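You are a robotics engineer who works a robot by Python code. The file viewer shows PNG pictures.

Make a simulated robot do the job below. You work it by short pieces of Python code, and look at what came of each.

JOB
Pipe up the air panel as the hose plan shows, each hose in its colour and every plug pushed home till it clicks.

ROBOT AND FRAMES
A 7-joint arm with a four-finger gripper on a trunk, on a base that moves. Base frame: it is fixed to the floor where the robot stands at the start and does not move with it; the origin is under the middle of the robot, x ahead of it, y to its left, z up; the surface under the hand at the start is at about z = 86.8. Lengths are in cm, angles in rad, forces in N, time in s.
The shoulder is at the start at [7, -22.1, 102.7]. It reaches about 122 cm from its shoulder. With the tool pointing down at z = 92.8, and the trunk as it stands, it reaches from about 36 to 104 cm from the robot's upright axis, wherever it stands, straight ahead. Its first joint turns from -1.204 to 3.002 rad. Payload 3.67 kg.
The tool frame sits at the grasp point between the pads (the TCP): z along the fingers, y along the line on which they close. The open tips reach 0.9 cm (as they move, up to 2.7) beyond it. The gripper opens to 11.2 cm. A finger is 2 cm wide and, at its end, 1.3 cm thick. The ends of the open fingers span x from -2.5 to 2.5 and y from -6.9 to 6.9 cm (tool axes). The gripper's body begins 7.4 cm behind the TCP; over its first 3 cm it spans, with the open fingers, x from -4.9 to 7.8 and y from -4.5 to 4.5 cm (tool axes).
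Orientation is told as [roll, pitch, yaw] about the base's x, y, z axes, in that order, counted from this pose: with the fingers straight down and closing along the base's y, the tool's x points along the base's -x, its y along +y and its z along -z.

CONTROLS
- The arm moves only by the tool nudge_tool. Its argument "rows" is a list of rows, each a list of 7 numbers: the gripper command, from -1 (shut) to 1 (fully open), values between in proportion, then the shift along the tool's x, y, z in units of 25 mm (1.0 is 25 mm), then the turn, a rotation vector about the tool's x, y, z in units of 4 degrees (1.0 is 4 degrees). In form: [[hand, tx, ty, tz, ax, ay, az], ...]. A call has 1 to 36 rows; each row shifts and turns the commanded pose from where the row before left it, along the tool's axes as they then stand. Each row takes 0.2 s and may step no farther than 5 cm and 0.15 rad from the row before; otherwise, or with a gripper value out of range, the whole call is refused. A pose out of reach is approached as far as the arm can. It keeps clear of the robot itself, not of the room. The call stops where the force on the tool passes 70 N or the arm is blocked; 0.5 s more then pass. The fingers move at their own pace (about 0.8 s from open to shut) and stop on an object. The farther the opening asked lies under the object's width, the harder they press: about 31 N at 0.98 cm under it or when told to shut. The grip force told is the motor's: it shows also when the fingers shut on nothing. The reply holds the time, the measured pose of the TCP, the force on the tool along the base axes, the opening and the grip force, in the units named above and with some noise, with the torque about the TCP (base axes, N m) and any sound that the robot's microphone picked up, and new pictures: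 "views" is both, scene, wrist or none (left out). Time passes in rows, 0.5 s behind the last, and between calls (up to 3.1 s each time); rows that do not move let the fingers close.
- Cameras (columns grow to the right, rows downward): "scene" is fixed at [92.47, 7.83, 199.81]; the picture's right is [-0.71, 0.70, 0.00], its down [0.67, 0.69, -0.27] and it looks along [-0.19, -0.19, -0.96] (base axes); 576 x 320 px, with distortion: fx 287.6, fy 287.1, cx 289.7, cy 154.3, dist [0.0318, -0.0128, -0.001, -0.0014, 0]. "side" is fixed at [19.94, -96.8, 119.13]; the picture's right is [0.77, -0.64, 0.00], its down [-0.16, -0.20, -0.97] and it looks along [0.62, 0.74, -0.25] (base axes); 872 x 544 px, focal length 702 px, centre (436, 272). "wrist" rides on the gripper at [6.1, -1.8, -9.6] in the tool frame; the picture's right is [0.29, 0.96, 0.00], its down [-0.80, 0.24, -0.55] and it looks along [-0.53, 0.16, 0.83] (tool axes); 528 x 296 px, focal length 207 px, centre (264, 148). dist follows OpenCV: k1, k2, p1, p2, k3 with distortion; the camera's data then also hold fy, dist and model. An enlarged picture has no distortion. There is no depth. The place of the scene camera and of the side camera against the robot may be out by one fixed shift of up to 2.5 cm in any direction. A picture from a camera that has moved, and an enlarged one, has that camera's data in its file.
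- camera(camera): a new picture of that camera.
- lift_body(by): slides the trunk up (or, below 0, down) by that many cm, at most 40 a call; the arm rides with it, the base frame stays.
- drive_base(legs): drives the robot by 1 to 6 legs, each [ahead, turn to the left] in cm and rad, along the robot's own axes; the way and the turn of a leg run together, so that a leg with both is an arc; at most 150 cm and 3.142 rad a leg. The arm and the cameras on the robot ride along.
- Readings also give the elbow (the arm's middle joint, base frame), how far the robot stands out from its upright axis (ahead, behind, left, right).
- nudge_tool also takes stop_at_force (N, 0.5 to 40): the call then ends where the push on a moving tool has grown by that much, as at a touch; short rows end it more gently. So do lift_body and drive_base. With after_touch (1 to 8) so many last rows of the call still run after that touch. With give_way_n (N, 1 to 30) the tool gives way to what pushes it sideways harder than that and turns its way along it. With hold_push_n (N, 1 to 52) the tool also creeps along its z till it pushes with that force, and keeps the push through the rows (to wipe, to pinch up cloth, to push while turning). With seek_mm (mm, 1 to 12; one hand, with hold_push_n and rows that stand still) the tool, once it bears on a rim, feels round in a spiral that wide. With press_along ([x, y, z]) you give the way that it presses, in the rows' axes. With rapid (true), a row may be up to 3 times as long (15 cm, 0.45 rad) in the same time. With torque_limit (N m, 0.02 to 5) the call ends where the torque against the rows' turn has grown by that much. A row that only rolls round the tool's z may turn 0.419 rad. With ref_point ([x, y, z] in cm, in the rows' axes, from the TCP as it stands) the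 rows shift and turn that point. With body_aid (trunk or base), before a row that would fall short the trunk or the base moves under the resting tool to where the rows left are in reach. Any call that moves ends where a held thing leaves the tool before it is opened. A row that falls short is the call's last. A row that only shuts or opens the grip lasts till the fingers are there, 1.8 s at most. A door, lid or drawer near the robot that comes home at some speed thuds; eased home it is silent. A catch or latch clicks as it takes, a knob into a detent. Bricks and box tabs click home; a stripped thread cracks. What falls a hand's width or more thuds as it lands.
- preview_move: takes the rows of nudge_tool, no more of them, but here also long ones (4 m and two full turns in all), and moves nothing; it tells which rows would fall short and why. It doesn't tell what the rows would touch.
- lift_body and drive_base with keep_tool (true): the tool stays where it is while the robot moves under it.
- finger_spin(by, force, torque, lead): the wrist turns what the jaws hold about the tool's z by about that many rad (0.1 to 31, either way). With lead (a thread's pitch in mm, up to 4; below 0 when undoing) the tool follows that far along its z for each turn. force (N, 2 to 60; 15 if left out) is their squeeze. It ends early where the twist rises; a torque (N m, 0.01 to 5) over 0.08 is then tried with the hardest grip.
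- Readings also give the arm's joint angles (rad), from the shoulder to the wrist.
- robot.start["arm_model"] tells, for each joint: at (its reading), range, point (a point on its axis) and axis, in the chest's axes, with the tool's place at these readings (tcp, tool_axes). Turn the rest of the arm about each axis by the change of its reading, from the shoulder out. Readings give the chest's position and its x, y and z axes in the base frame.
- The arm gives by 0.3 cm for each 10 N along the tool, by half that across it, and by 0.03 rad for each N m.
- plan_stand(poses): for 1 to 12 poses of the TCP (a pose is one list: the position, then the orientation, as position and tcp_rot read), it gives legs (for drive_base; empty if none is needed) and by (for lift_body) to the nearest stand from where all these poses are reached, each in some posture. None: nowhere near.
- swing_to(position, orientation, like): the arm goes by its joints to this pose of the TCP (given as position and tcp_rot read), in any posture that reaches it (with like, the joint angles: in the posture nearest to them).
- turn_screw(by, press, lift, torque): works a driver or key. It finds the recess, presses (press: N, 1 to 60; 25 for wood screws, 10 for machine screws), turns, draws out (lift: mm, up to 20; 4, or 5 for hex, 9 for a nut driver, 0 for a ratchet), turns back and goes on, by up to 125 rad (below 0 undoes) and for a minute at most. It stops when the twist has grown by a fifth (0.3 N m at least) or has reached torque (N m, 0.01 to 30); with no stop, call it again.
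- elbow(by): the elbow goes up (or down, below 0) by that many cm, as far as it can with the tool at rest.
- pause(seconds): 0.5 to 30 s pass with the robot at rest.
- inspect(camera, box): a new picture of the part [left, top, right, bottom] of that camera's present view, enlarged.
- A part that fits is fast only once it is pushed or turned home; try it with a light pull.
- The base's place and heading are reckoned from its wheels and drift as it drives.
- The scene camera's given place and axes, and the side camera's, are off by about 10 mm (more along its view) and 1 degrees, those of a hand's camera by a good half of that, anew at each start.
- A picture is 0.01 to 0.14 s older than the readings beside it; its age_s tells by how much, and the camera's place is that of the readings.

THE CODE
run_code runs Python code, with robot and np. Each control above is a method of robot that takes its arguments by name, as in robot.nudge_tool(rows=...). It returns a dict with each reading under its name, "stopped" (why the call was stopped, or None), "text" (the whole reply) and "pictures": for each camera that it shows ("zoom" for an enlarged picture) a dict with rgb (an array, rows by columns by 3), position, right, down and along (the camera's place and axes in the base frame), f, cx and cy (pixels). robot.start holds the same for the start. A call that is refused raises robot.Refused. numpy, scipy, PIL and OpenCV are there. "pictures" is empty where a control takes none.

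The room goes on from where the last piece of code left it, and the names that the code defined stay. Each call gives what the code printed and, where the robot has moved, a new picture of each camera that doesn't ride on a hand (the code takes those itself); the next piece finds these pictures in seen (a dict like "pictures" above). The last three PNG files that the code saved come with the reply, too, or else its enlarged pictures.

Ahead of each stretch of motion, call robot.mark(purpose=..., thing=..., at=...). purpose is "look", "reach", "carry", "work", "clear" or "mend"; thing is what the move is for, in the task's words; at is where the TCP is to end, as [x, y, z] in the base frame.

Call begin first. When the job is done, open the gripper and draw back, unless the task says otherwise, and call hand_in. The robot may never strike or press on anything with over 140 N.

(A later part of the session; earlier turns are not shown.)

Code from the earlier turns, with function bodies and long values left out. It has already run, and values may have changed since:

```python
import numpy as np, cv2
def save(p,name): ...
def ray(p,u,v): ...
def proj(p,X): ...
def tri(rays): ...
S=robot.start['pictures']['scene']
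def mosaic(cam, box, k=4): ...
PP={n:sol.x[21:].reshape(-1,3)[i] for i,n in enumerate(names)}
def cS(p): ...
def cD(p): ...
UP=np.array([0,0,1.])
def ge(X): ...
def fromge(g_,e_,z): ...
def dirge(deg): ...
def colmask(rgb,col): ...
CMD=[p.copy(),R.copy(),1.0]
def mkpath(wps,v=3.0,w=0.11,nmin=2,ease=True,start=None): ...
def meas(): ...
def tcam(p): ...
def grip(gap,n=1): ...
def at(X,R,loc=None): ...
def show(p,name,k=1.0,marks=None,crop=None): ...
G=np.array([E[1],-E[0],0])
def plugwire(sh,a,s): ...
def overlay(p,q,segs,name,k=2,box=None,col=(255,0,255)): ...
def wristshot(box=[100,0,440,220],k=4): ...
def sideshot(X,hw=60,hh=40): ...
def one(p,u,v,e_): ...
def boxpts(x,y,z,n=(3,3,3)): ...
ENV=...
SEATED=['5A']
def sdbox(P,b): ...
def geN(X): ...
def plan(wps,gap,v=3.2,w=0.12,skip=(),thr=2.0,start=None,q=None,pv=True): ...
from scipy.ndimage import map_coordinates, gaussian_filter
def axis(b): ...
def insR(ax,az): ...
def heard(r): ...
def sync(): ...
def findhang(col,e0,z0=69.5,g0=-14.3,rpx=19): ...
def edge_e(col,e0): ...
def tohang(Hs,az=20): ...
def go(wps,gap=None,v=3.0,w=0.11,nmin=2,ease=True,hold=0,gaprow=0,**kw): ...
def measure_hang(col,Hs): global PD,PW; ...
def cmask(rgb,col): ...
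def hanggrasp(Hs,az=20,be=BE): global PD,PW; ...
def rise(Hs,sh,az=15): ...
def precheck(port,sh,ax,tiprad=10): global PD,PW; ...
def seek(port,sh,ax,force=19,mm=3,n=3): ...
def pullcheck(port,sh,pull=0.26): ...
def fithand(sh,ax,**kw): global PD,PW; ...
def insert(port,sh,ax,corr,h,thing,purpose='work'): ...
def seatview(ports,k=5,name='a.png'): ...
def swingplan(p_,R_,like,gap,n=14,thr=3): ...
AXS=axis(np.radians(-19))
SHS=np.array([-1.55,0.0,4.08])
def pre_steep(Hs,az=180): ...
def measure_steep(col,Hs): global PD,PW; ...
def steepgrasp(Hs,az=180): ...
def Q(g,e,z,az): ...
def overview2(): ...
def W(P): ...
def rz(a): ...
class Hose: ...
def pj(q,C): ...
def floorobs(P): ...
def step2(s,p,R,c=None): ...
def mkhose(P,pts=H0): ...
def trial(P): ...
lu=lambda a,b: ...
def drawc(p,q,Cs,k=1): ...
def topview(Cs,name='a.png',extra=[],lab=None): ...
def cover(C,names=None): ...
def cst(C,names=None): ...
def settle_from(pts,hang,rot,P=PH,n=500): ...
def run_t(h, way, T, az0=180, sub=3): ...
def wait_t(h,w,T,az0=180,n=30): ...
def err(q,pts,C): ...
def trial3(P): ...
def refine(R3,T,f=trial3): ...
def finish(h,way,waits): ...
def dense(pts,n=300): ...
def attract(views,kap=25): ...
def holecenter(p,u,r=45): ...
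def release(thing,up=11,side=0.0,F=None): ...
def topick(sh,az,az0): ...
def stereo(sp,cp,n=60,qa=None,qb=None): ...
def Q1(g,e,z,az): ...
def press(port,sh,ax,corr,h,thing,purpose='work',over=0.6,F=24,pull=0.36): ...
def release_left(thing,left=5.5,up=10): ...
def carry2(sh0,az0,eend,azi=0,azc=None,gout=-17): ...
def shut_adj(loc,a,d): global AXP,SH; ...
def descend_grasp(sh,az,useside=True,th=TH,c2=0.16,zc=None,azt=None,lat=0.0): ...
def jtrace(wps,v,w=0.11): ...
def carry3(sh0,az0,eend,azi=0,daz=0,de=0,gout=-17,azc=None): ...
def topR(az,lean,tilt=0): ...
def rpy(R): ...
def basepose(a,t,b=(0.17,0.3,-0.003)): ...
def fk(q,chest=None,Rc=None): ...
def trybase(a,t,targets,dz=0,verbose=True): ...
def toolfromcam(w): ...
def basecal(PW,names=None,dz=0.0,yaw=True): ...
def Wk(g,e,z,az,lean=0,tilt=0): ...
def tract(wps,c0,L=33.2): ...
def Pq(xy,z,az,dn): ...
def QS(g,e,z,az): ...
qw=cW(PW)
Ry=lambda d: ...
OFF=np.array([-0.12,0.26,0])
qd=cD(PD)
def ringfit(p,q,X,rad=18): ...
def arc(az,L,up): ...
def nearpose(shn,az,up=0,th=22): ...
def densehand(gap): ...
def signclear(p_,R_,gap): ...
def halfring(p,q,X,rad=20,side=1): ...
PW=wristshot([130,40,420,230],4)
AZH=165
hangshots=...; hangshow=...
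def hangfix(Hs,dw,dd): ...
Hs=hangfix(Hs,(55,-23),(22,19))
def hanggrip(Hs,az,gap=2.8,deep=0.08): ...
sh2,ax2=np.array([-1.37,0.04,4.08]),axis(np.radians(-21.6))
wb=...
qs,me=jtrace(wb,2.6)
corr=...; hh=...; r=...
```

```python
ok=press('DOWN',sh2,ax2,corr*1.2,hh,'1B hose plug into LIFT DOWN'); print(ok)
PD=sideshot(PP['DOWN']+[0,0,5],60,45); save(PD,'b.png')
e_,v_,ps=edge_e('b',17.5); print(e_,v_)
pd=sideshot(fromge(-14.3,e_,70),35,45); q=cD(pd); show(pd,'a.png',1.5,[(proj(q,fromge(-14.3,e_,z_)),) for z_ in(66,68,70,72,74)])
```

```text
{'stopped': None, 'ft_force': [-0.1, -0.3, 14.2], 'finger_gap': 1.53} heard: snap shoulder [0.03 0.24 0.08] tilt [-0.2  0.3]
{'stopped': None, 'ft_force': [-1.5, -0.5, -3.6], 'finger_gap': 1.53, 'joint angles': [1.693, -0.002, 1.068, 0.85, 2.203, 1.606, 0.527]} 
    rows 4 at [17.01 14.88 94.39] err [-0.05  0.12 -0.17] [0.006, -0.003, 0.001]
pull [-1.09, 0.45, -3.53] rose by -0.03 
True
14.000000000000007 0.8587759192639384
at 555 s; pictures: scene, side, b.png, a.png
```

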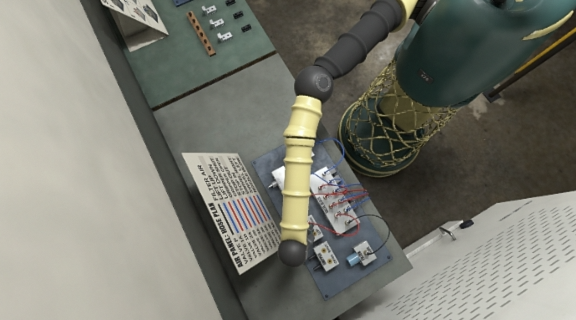

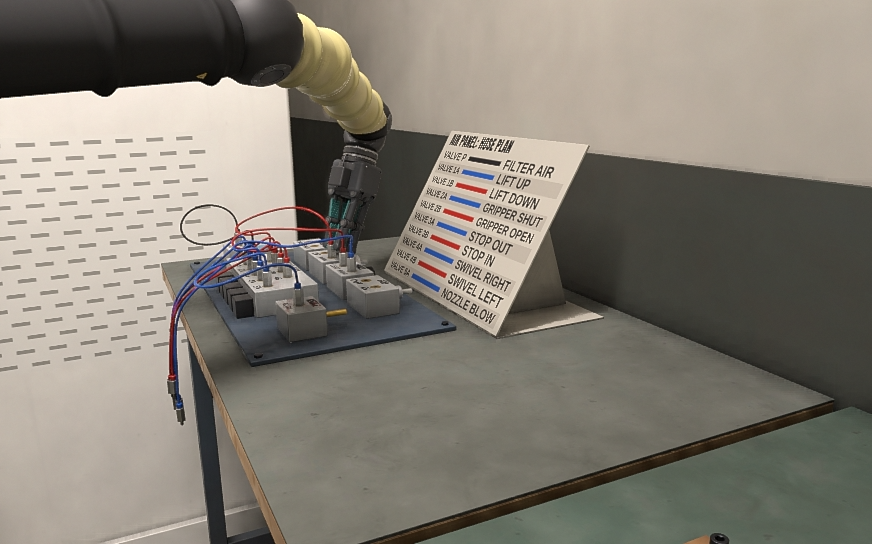

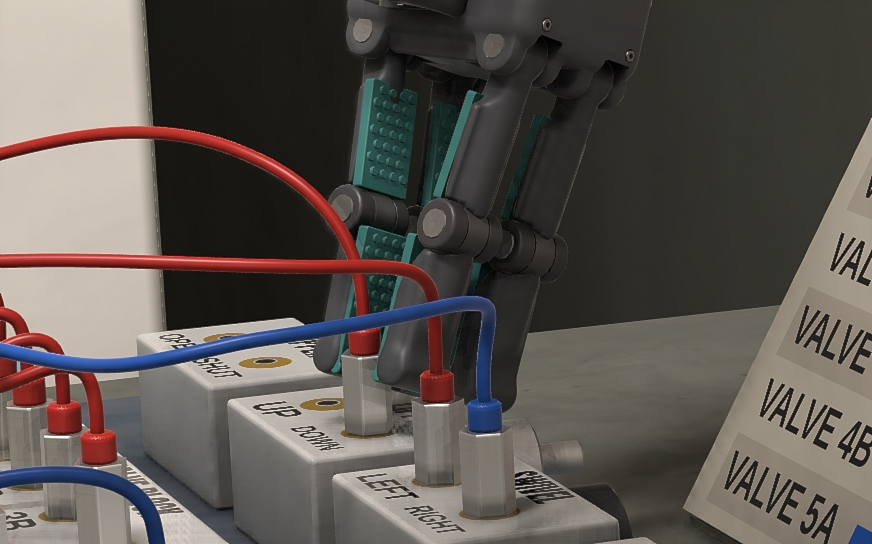

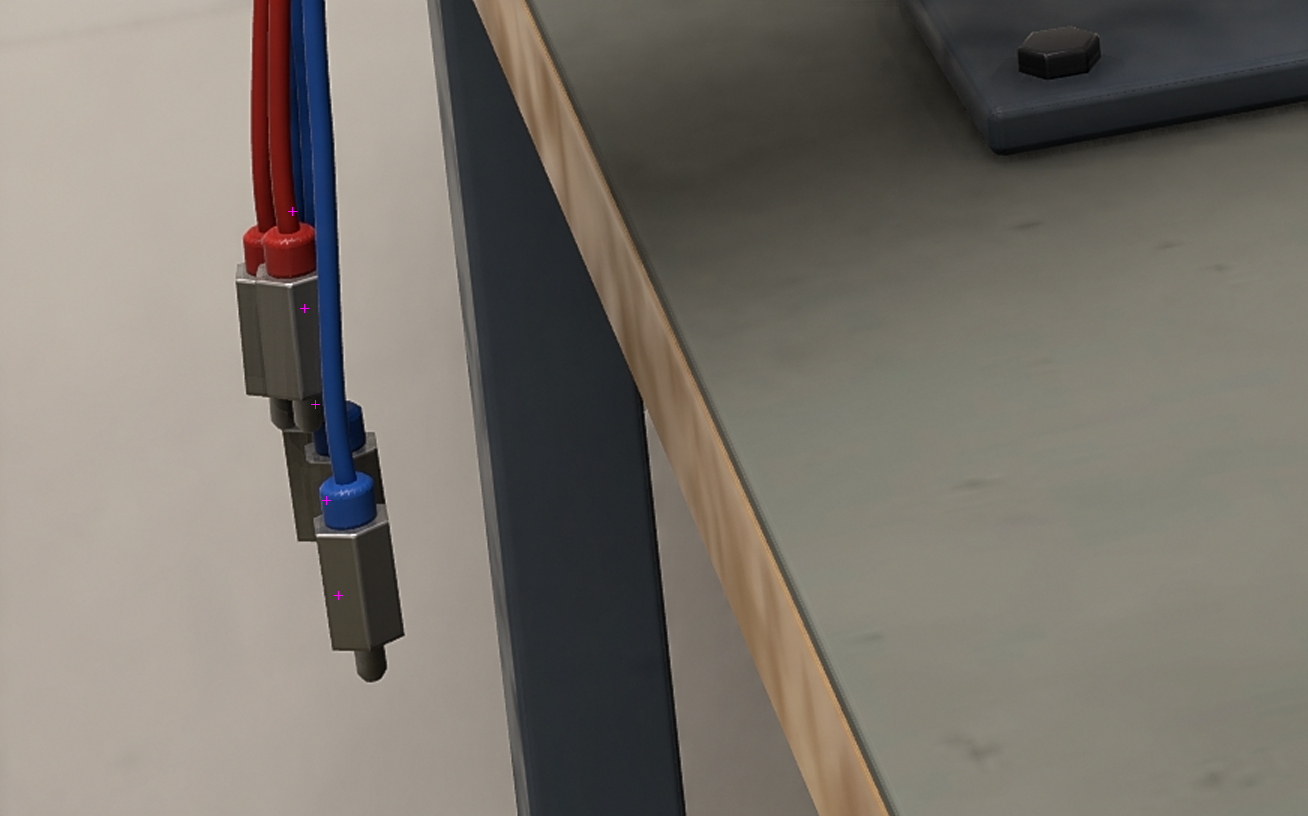

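```python
from scipy.signal import find_peaks
def edge_all():
    X=fromge(-11.5,14,86.8); c=proj(cS(S),X); ps=mosaic('scene',[c[0]-30,c[1]-25,c[0]+30,c[1]+25],6); q=cS(ps); es=np.arange(5,24,.05); out={}
    for col in'br':
        m=colmask(ps['rgb'],col).astype(float); U=np.array([proj(q,fromge(-11.6,x,86.8)) for x in es]); val=gaussian_filter(map_coordinates(m,[U[:,1]-.5,U[:,0]-.5],order=1),3)
        out[col]=es[find_peaks(val,height=0.3)[0]].round(2).tolist()
    return out
ea=edge_all(); print(ea)
e1=ea['b'][-1]; Hs=one(q,333/1.5,533/1.5,e1)+OFF; print(ge(Hs))
def tableclear(p_,R_,gap):
    hp=densehand(gap); hp['box']=boxpts((-4.9,-2.9),(-2.3,2.3),(-13.8,-8.6),(5,12,16))
    return {k:round(float((sdbox(geN(v[:,:3]@R_.T+p_),ENV['table'])-v[:,3]).min()),2) for k,v in hp.items()}
for az in(135,140,145,150,160): print(az,tableclear(*at(Hs,insR(AXS,az),SHS),2.8), 'z71:',min(tableclear(*at(Hs+4*UP-.4*G,insR(AXS,az),SHS),2.8).values()))
```

```text
{'b': [10.05, 14.1, 16.5], 'r': [12.75, 14.6]}
[-14.28  16.72  66.2 ]
135 {'finger': 10.2, 'knuckle': 8.8, 'prox': 4.91, 'body': 2.01, 'cam': 10.87, 'wrist': 3.92, 'box': 2.03} z71: 1.45
140 {'finger': 10.23, 'knuckle': 8.83, 'prox': 5.04, 'body': 2.51, 'cam': 11.41, 'wrist': 4.39, 'box': 2.28} z71: 1.87
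145 {'finger': 10.27, 'knuckle': 8.88, 'prox': 5.19, 'body': 3.0, 'cam': 11.88, 'wrist': 4.8, 'box': 2.53} z71: 2.15
150 {'finger': 10.31, 'knuckle': 8.93, 'prox': 5.38, 'body': 3.48, 'cam': 12.28, 'wrist': 5.17, 'box': 2.77} z71: 2.36
160 {'finger': 10.41, 'knuckle': 9.08, 'prox': 5.84, 'body': 4.4, 'cam': 12.86, 'wrist': 5.75, 'box': 3.25} z71: 2.8
at 555 s; pictures: 2612_zoom.png, 2613_zoom.png
```

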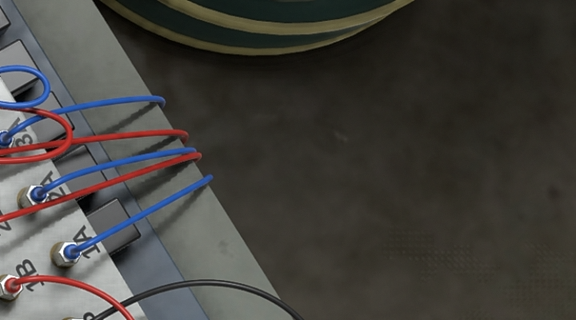

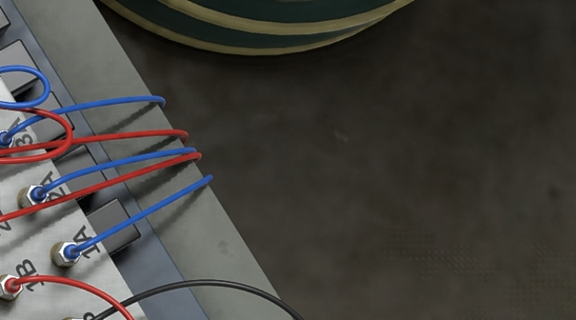

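```python
def tohang(thing_old,thing_new,Hs,az,via,gap=3.8,side=0.3):
    t,Rm=meas(); h=Rm[:,0].copy(); h[2]=0; h/=np.linalg.norm(h); Rc=CMD[1].copy(); e0=ge(Hs)[1]
    w0=[(t+2.3*UP+(1.3+side)*h,Rc),(t+7*UP+(2.9+side)*h,Rc),(t+12*UP+(3.0+side)*h,Rc)]
    w1=via+[QS(-19.5,e0+5,97,az-10),QS(-19.8,e0+4.2,ge(Hs)[2]+12,az-1),pre_steep(Hs,az)]
    pe,q1=plan(w0+w1,gap,v=3.2,thr=2.5,skip=SEATED[-1:]); qs,me=jtrace(w0+w1,3.2,0.12); print(qs[::5])
    if me>0.2 or np.abs(np.diff(qs,axis=0)).max()>0.3: print('NOT MOVED'); return
    robot.mark(purpose='clear',thing=thing_old,at=w0[-1][0].tolist())
    grip(2.3); sync()
    r=go(w0,v=2.2,ease=False)
    if r['stopped'] or 'pop' in heard(r) or np.linalg.norm(r['ft_force'])>2.5: print('SOMETHING AMISS'); return
    robot.mark(purpose='reach',thing=thing_new,at=at(Hs,insR(AXS,az),SHS)[0].tolist())
    r=go(w1,gap=gap,v=3.1,w=0.12)
    hangshots(Hs); hangshow(Hs); save(PW,'b.png')
AZH=138
tohang('1B hose plug in LIFT DOWN','other plug of the 1A hose',Hs,AZH,[QS(6,18,106.5,56),QS(-9,20.5,105.5,100)])
```

```text
31 rows; end q [ 1.6  -0.25  0.88  1.62  1.47  1.19 -0.24] margin 0.15 j 2 err 0.0 step 0.13 min|q6| 1.19 elb [ 57.  -6. 122.]
   near: {('finger', 'act'): (0.98, 0), ('finger', 'liftcyl'): (1.22, 0)}
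    every row is in reach
[[ 1.69 -0.02  1.07  0.8   2.21  1.64  0.51]
 [ 1.8  -0.08  1.11  0.69  2.22  1.79  0.36]
 [ 1.94 -0.04  1.18  1.2   2.13  1.68  0.19]
 [ 1.99 -0.08  1.25  1.51  2.    1.61 -0.06]
 [ 1.93 -0.17  1.23  1.74  1.81  1.46 -0.2 ]
 [ 1.76 -0.24  1.04  1.72  1.6   1.3  -0.22]
 [ 1.6  -0.25  0.88  1.62  1.47  1.19 -0.24]]
{'stopped': None, 'time_s': 555.2, 'ft_force': [0.6, 0.3, 0.7], 'wrist_torque': [0.03, -0.02, 0.0], 'finger_gap': 2.26, 'gripper_force': 0.0, 'joint angles': [1.691, -0.007, 1.068, 0.838, 2.204, 1.618, 0.525], 'elbow': [59.36, -18.11, 127.22]}
    mean force: [-0.75, 0.05, -0.91] | joints allow a turn about the tool's z of: [2.618, -3.491]
{'stopped': None, 'ft_force': [0.2, -0.1, -0.4], 'finger_gap': 2.26, 'joint angles': [1.766, -0.077, 1.11, 0.646, 2.229, 1.791, 0.454]} 
    rows 6 at [ 20.01  16.15 106.3 ] err [-0.01 -0.19 -0.09] [0.0, -0.006, -0.001]
{'stopped': None, 'ft_force': [-0.3, 0.5, -0.4], 'finger_gap': 3.74, 'joint angles': [1.571, -0.229, 0.92, 1.611, 1.436, 1.239, -0.248]} 
    rows 28 at [-18.91  21.17  69.69] err [ 0.16  0.14 -0.26] [0.0, -0.001, -0.008]
screw [13.5 -2. ] 0.66
at 563 s; pictures: scene, side, a.png, b.png
```

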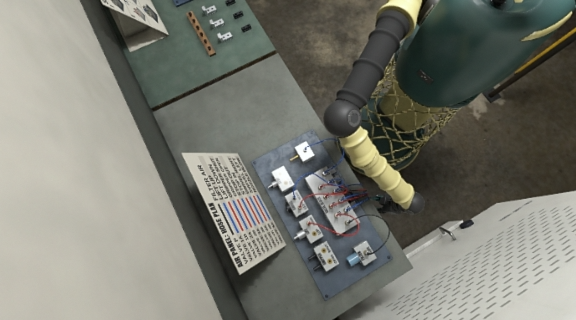

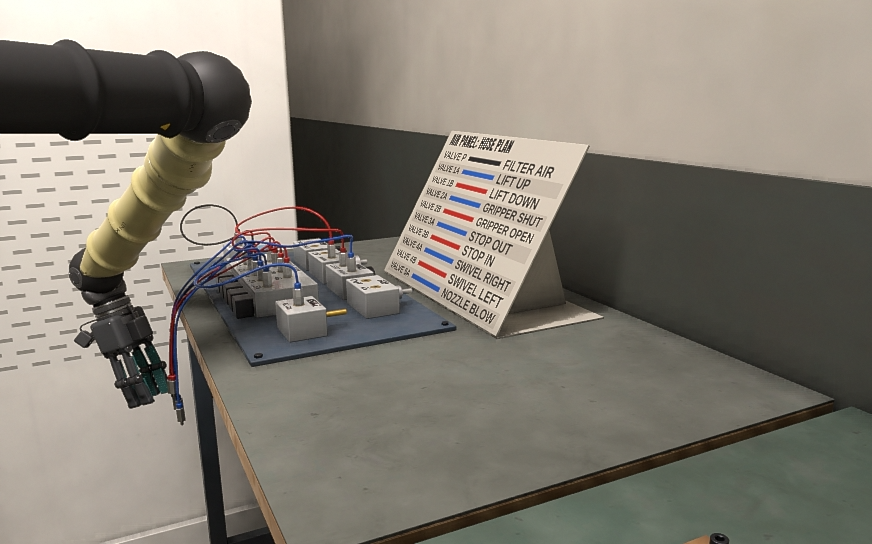

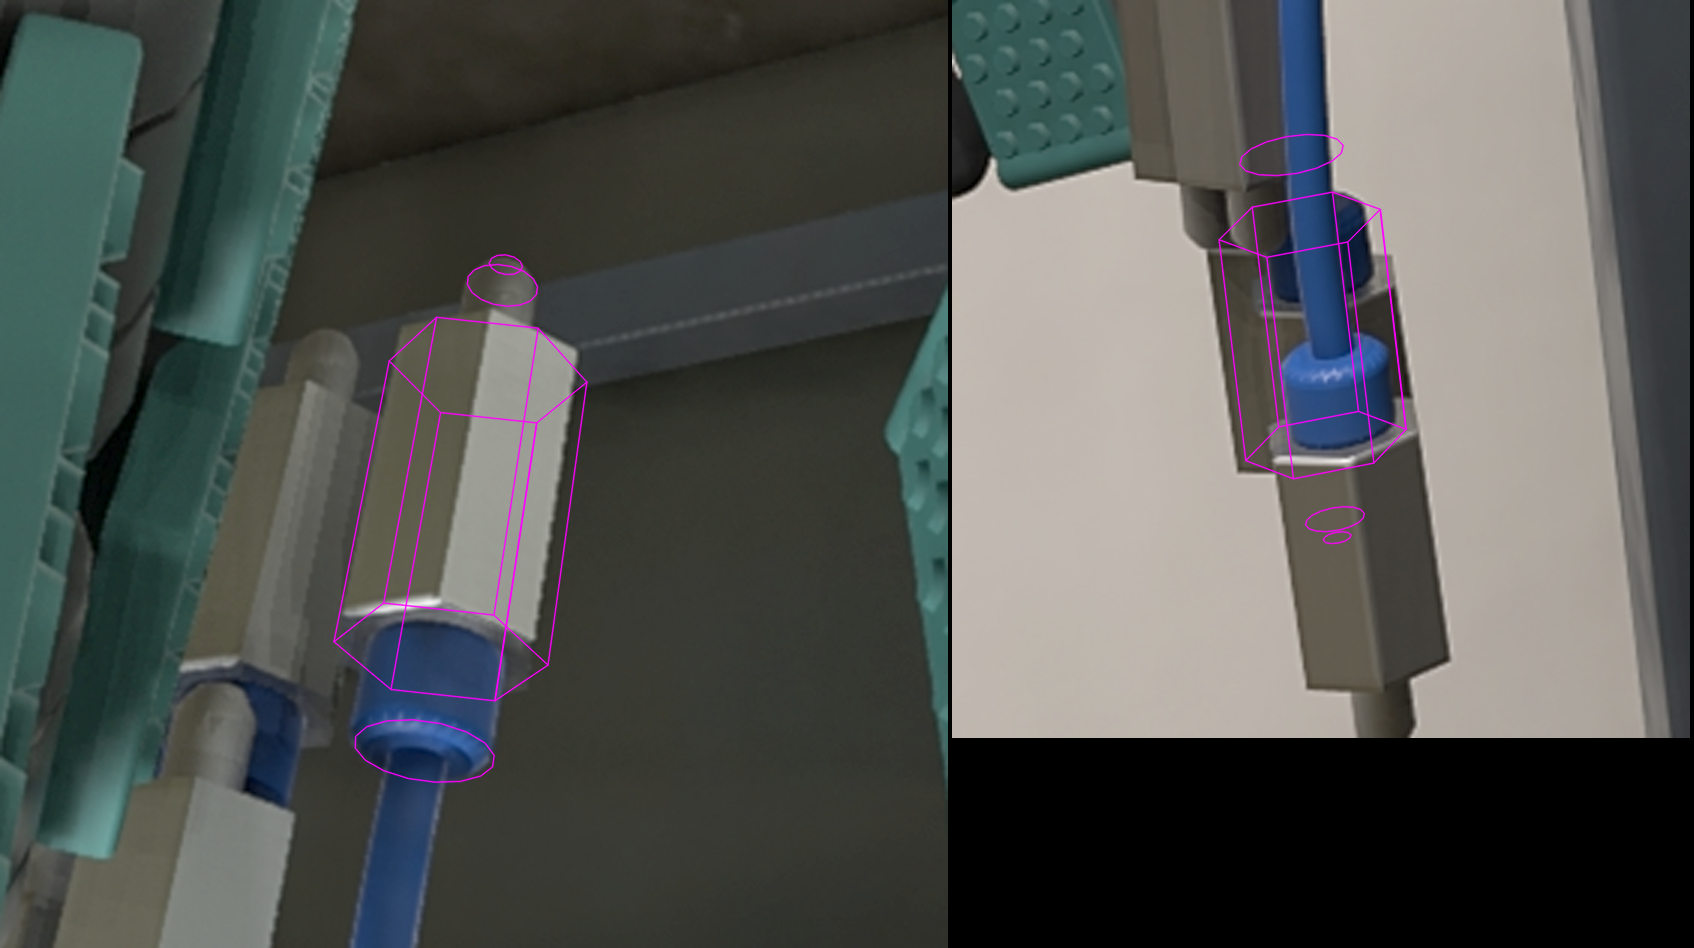

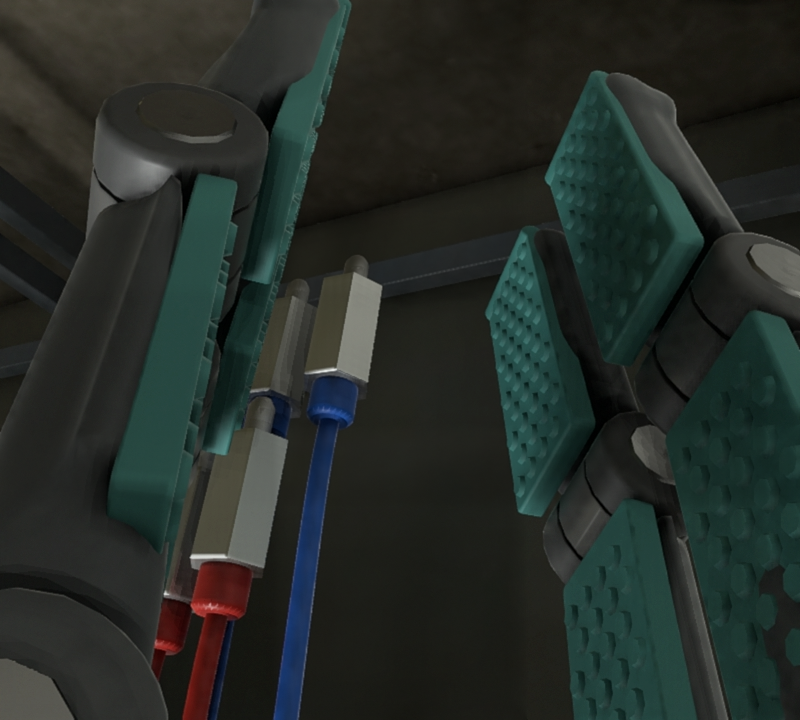

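```python
Hs=hangfix(Hs,(-4,-4),(-2,3))
r=hanggrip(Hs,AZH,gap=2.6,deep=0.02)
PW=wristshot([150,70,370,250],5); sh2,ax2=np.array([-1.55,0.02,4.08]),axis(np.radians(-19))
overlay(PW,tcam(PW),plugwire(sh2,ax2,np.array([1.,0,0])),'a.png',1,box=[0,0,PW['rgb'].shape[1],PW['rgb'].shape[0]])
PD=sideshot(Hs+3*UP,35,40); save(PD,'b.png')
```

```text
shoulder [-14.3   16.7   66.18] [0. 0.]
{'stopped': None, 'ft_force': [0.1, 0.0, -0.1], 'finger_gap': 2.54, 'joint angles': [1.587, -0.176, 0.901, 1.642, 1.417, 1.215, -0.272]} 
    rows 5 at [-16.31  18.63  69.64] err [0.07 0.06 0.11] [0.001, -0.002, 0.002]
{'stopped': None, 'time_s': 565.0, 'ft_force': [0.3, 0.7, 0.1], 'wrist_torque': [-0.02, -0.01, -0.02], 'finger_gap': 1.3, 'gripper_force': 30.4, 'joint angles': [1.587, -0.176, 0.901, 1.642, 1.417, 1.215, -0.272], 'elbow': [57.84, -9.9, 120.6]}
    mean force: [0.05, 0.02, -0.32] | joints allow a turn about the tool's z of: [3.84, -2.618]
at 565 s; pictures: scene, side, a.png, b.png
```

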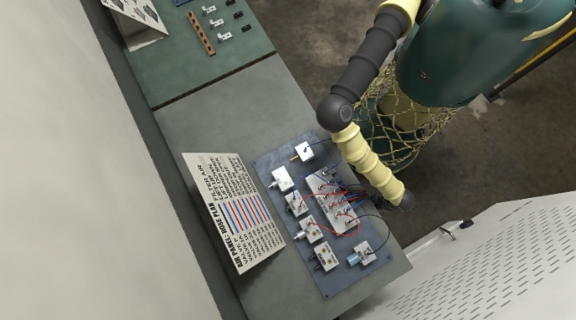

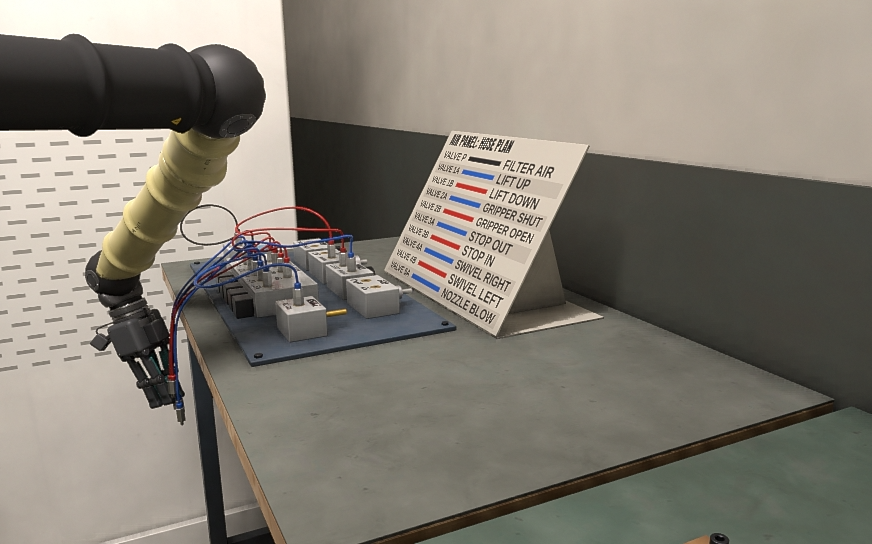

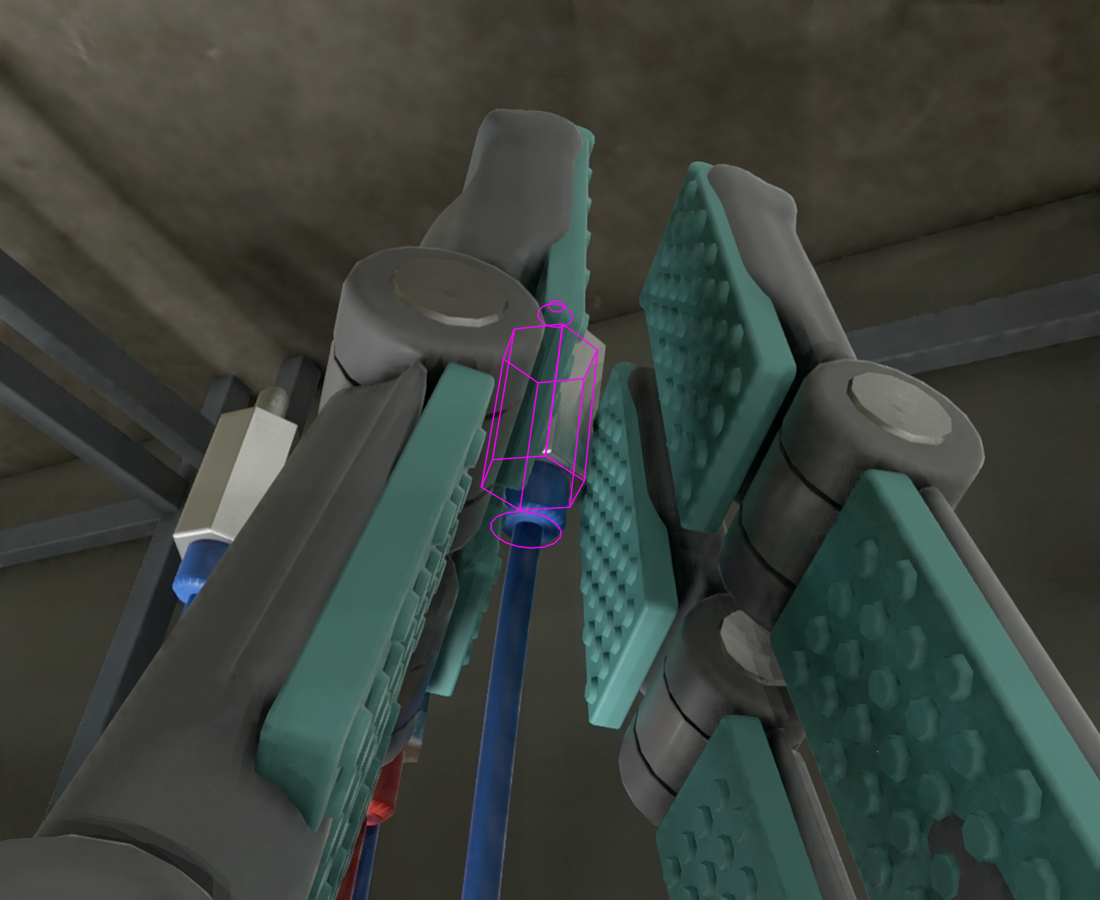

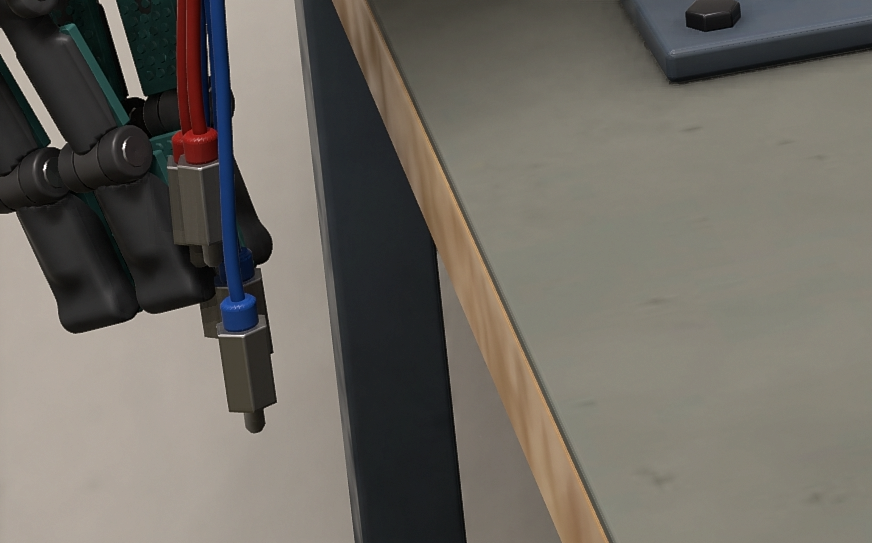

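```python
wa=[Q(-15.8,18.3,69,139),Q(-17.2,19.5,80,142),Q(-17.2,20.3,92,143),Q(-15.8,21.2,98.5,141)]
print([min(tableclear(p_,R_,1.3).values()) for p_,R_ in mkpath(wa,2.6,0.11)])
robot.mark(purpose='carry',thing='1A hose to LIFT UP',at=at(PP['UP']+[0,0,2],insR(ax2,25),sh2)[0].tolist())
r=go(wa,v=2.6)
sh2,ax2=fithand(sh2,ax2)
a_,b_=overview2()
```

```text
[2.45, 2.94, 3.19, 3.55, 3.97, 4.11, 3.65, 3.68, 3.98, 5.47, 7.53, 9.73, 11.77, 13.12, 13.79]
{'stopped': None, 'ft_force': [-0.4, 1.0, -0.5], 'finger_gap': 1.3, 'joint angles': [1.951, -0.103, 1.264, 1.77, 1.749, 1.475, -0.431]} 
    rows 15 at [-18.06  22.97 101.69] err [-0.07  0.05 -0.17] [0.002, -0.004, 0.008]
in hand [-1.35  0.02  3.98] angle -20.2 screw [10. -1.] [0.68 0.99 0.69] cost 0.9
at 568 s; pictures: scene, side, c.png, a.png, b.png
```

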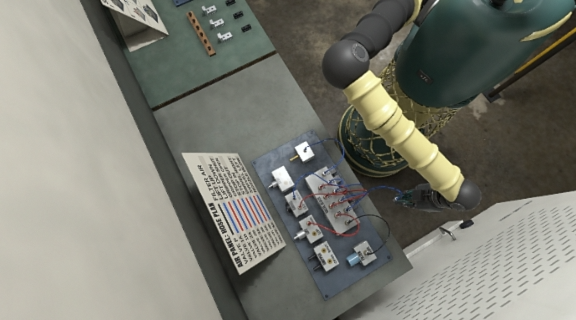

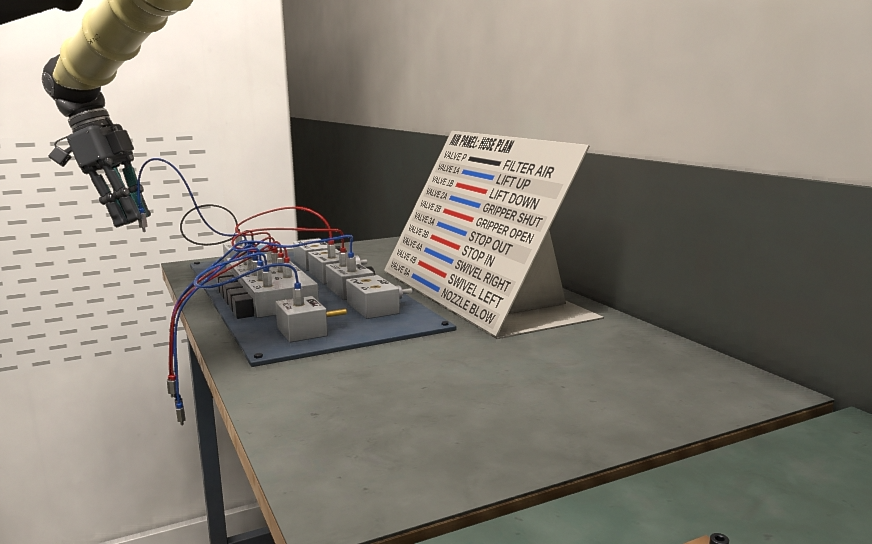

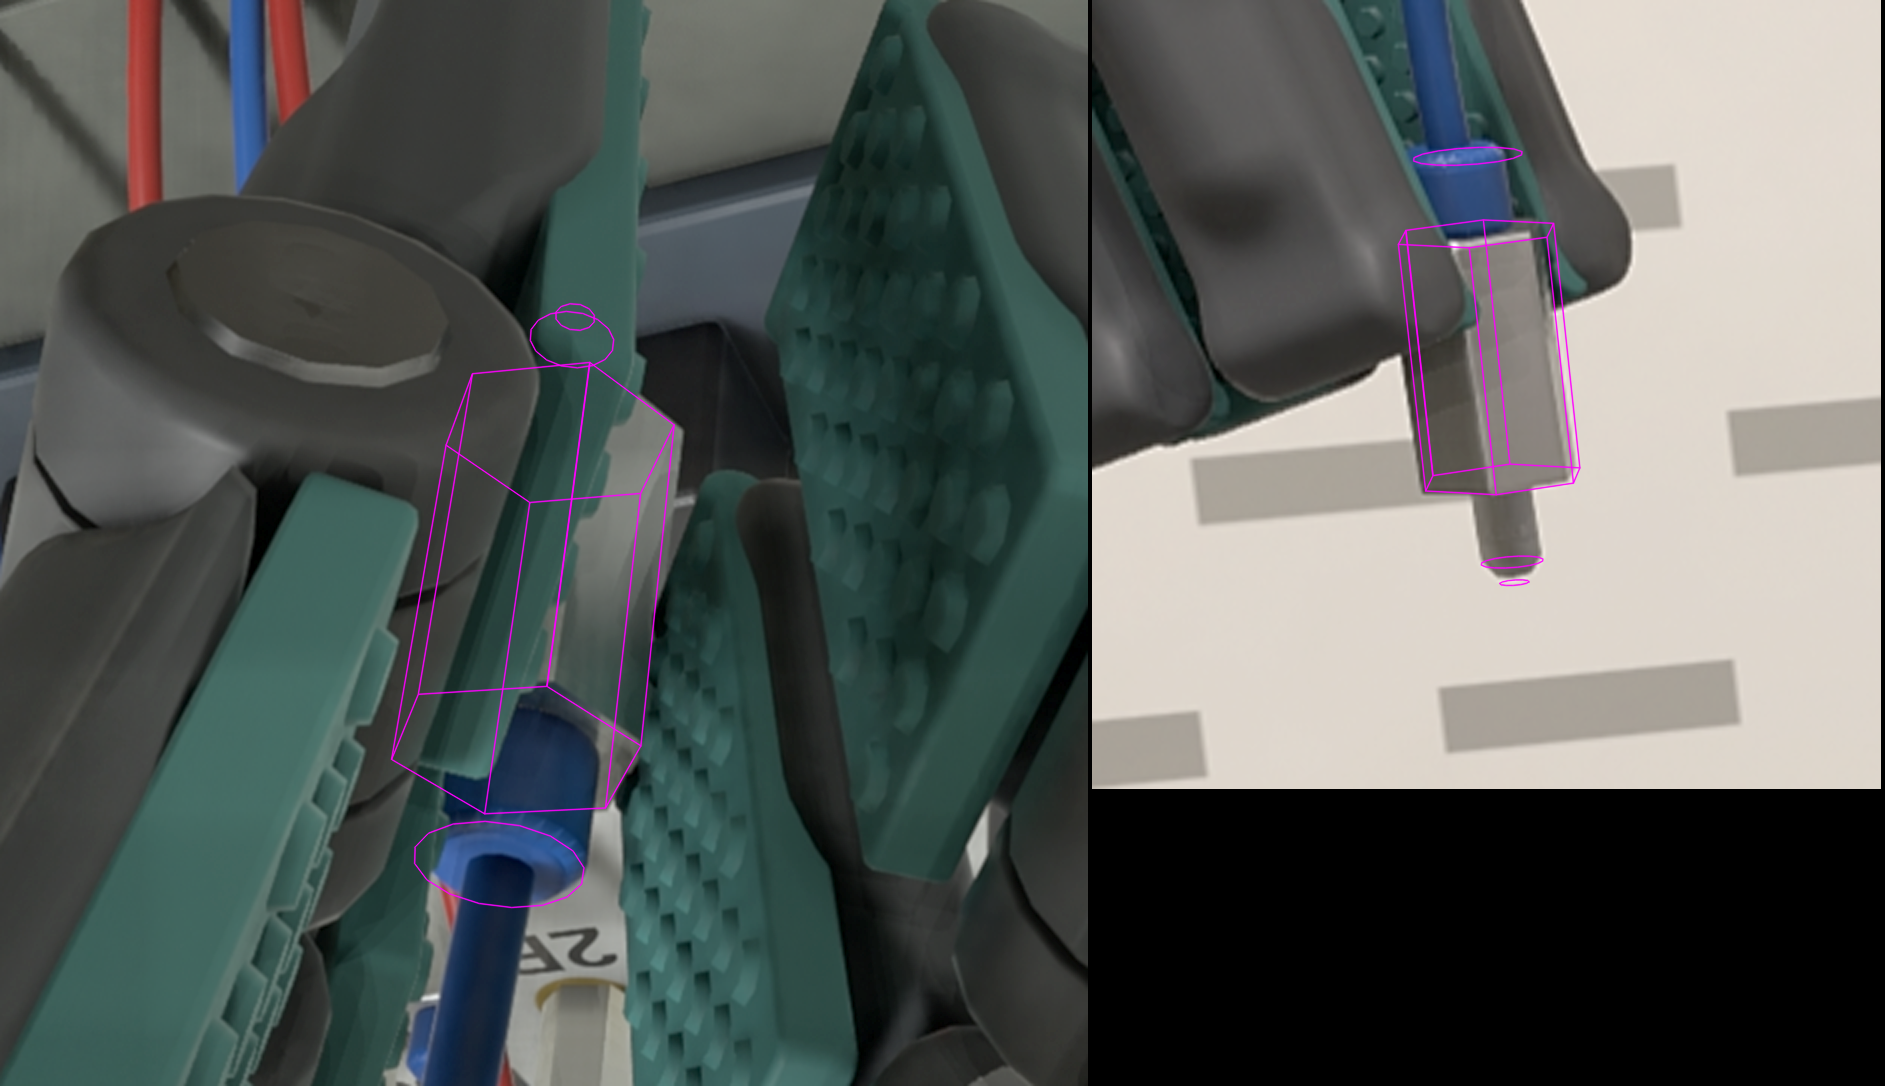

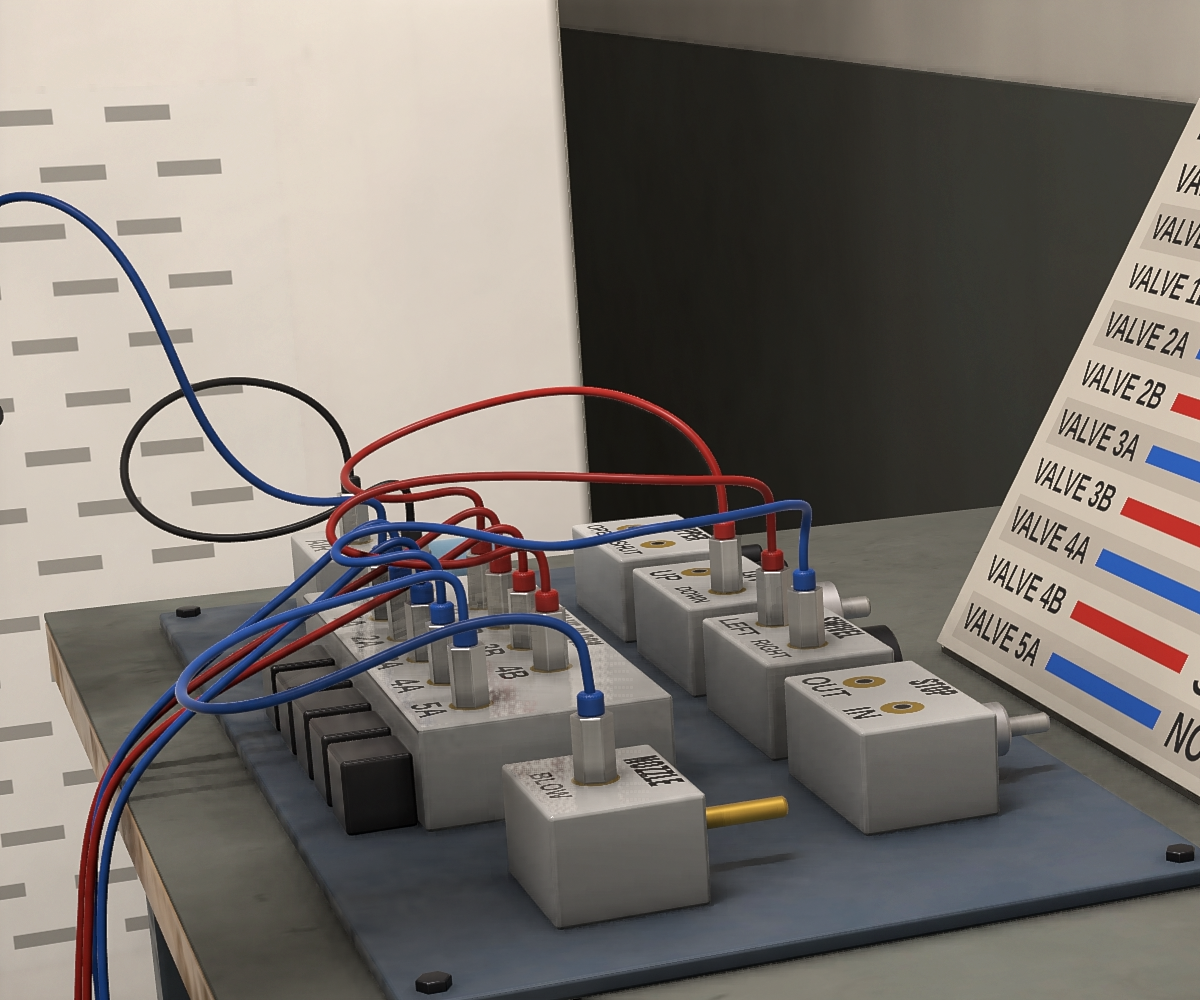

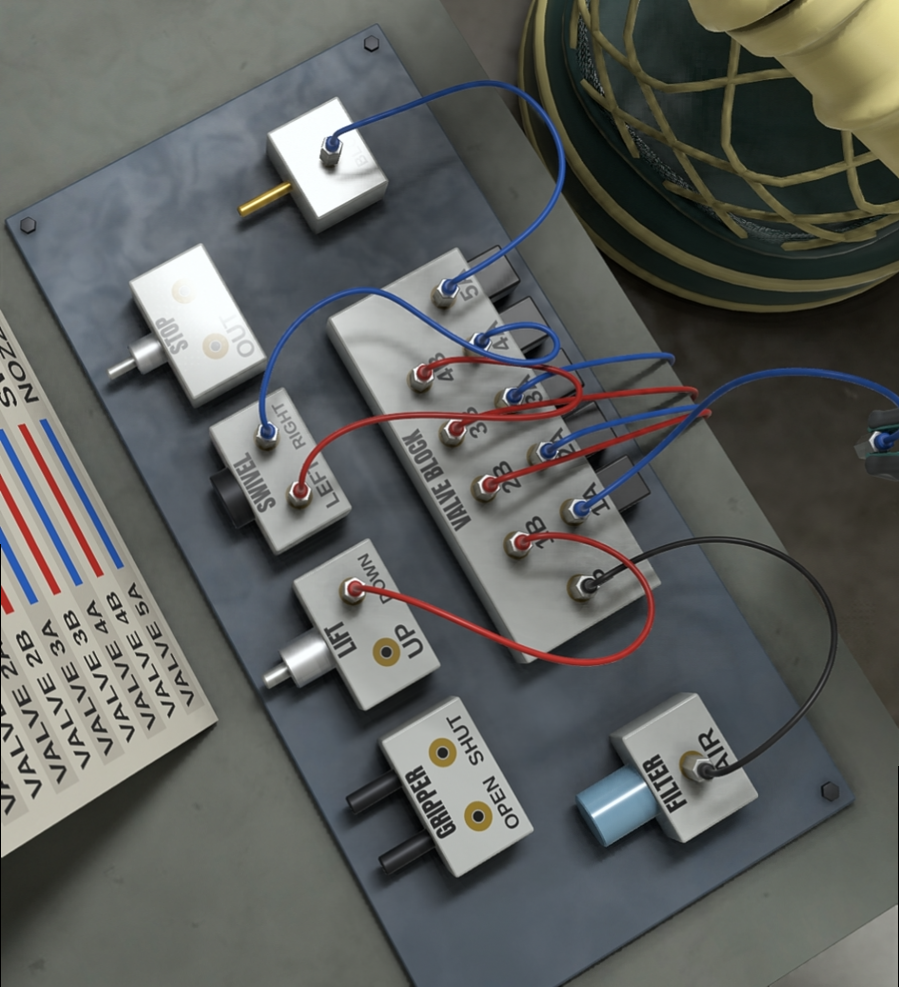

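```python
sh2,ax2=np.array([-1.35,0.04,3.98]),axis(np.radians(-19.5)); sync(); OFF2=np.array([0.0,0.3,0])
wb=[Q(-11.5,23,103.5,130),Q(-3.5,25.5,106.5,103),Q(6.5,25.5,106.5,68),Q(14,20.8,103,42),Q(14.8,18.2,96.5,34),at(PP['UP']+OFF2+[0,0,2.0],insR(ax2,33),sh2)]
pe,q1=plan(wb,1.3,v=2.6,thr=3); qs,me=jtrace(wb,2.6); print(qs[::4])
if me<0.2:
    robot.mark(purpose='carry',thing='1A hose to LIFT UP',at=wb[-1][0].tolist())
    r=go(wb,v=2.5)
    corr,hh,cw=precheck('UP',sh2,ax2)
    b_=mosaic('scene',[270,150,410,290],6); save(b_,'c.png')
```

```text
23 rows; end q [ 1.69 -0.09  1.1   0.75  2.15  1.66  0.42] margin 0.18 j 2 err 0.0 step 0.09 min|q6| 1.49 elb [ 59. -14. 126.]
   near: {('finger', 'act'): (1.96, 22), ('finger', 'plugDOWN'): (1.84, 22), ('finger', 'liftcyl'): (2.41, 22)}
    every row is in reach
[[ 1.96 -0.1   1.27  1.76  1.76  1.49 -0.43]
 [ 1.98 -0.12  1.28  1.52  1.89  1.6  -0.36]
 [ 1.94 -0.17  1.24  1.19  2.    1.69 -0.2 ]
 [ 1.87 -0.21  1.19  0.89  2.09  1.77 -0.01]
 [ 1.79 -0.2   1.14  0.63  2.14  1.81  0.19]
 [ 1.72 -0.1   1.11  0.73  2.16  1.69  0.41]]
{'stopped': None, 'ft_force': [-0.8, 0.0, 0.3], 'finger_gap': 1.3, 'joint angles': [1.688, -0.084, 1.117, 0.754, 2.138, 1.663, 0.431]} 
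    rows 24 at [16.77 18.97 96.34] err [-0.09 -0.36 -0.01] [-0.005, 0.005, -0.001]
ports seen {'SHUT': [0.04, 0.25]}
wrist: tip-port [-0.15 -0.34] tilt [-0.27 -0.29] screw [ 4.5 -0.5] 0.67
side: lateral 0.05 (wrist says 0.04 ) n [ 0.86 -0.51] shoulder height 1.94 (arm says 2.02 ) score 0.81
correction [0.15 0.34]
at 574 s; pictures: scene, side, b.png, a.png, c.png
```

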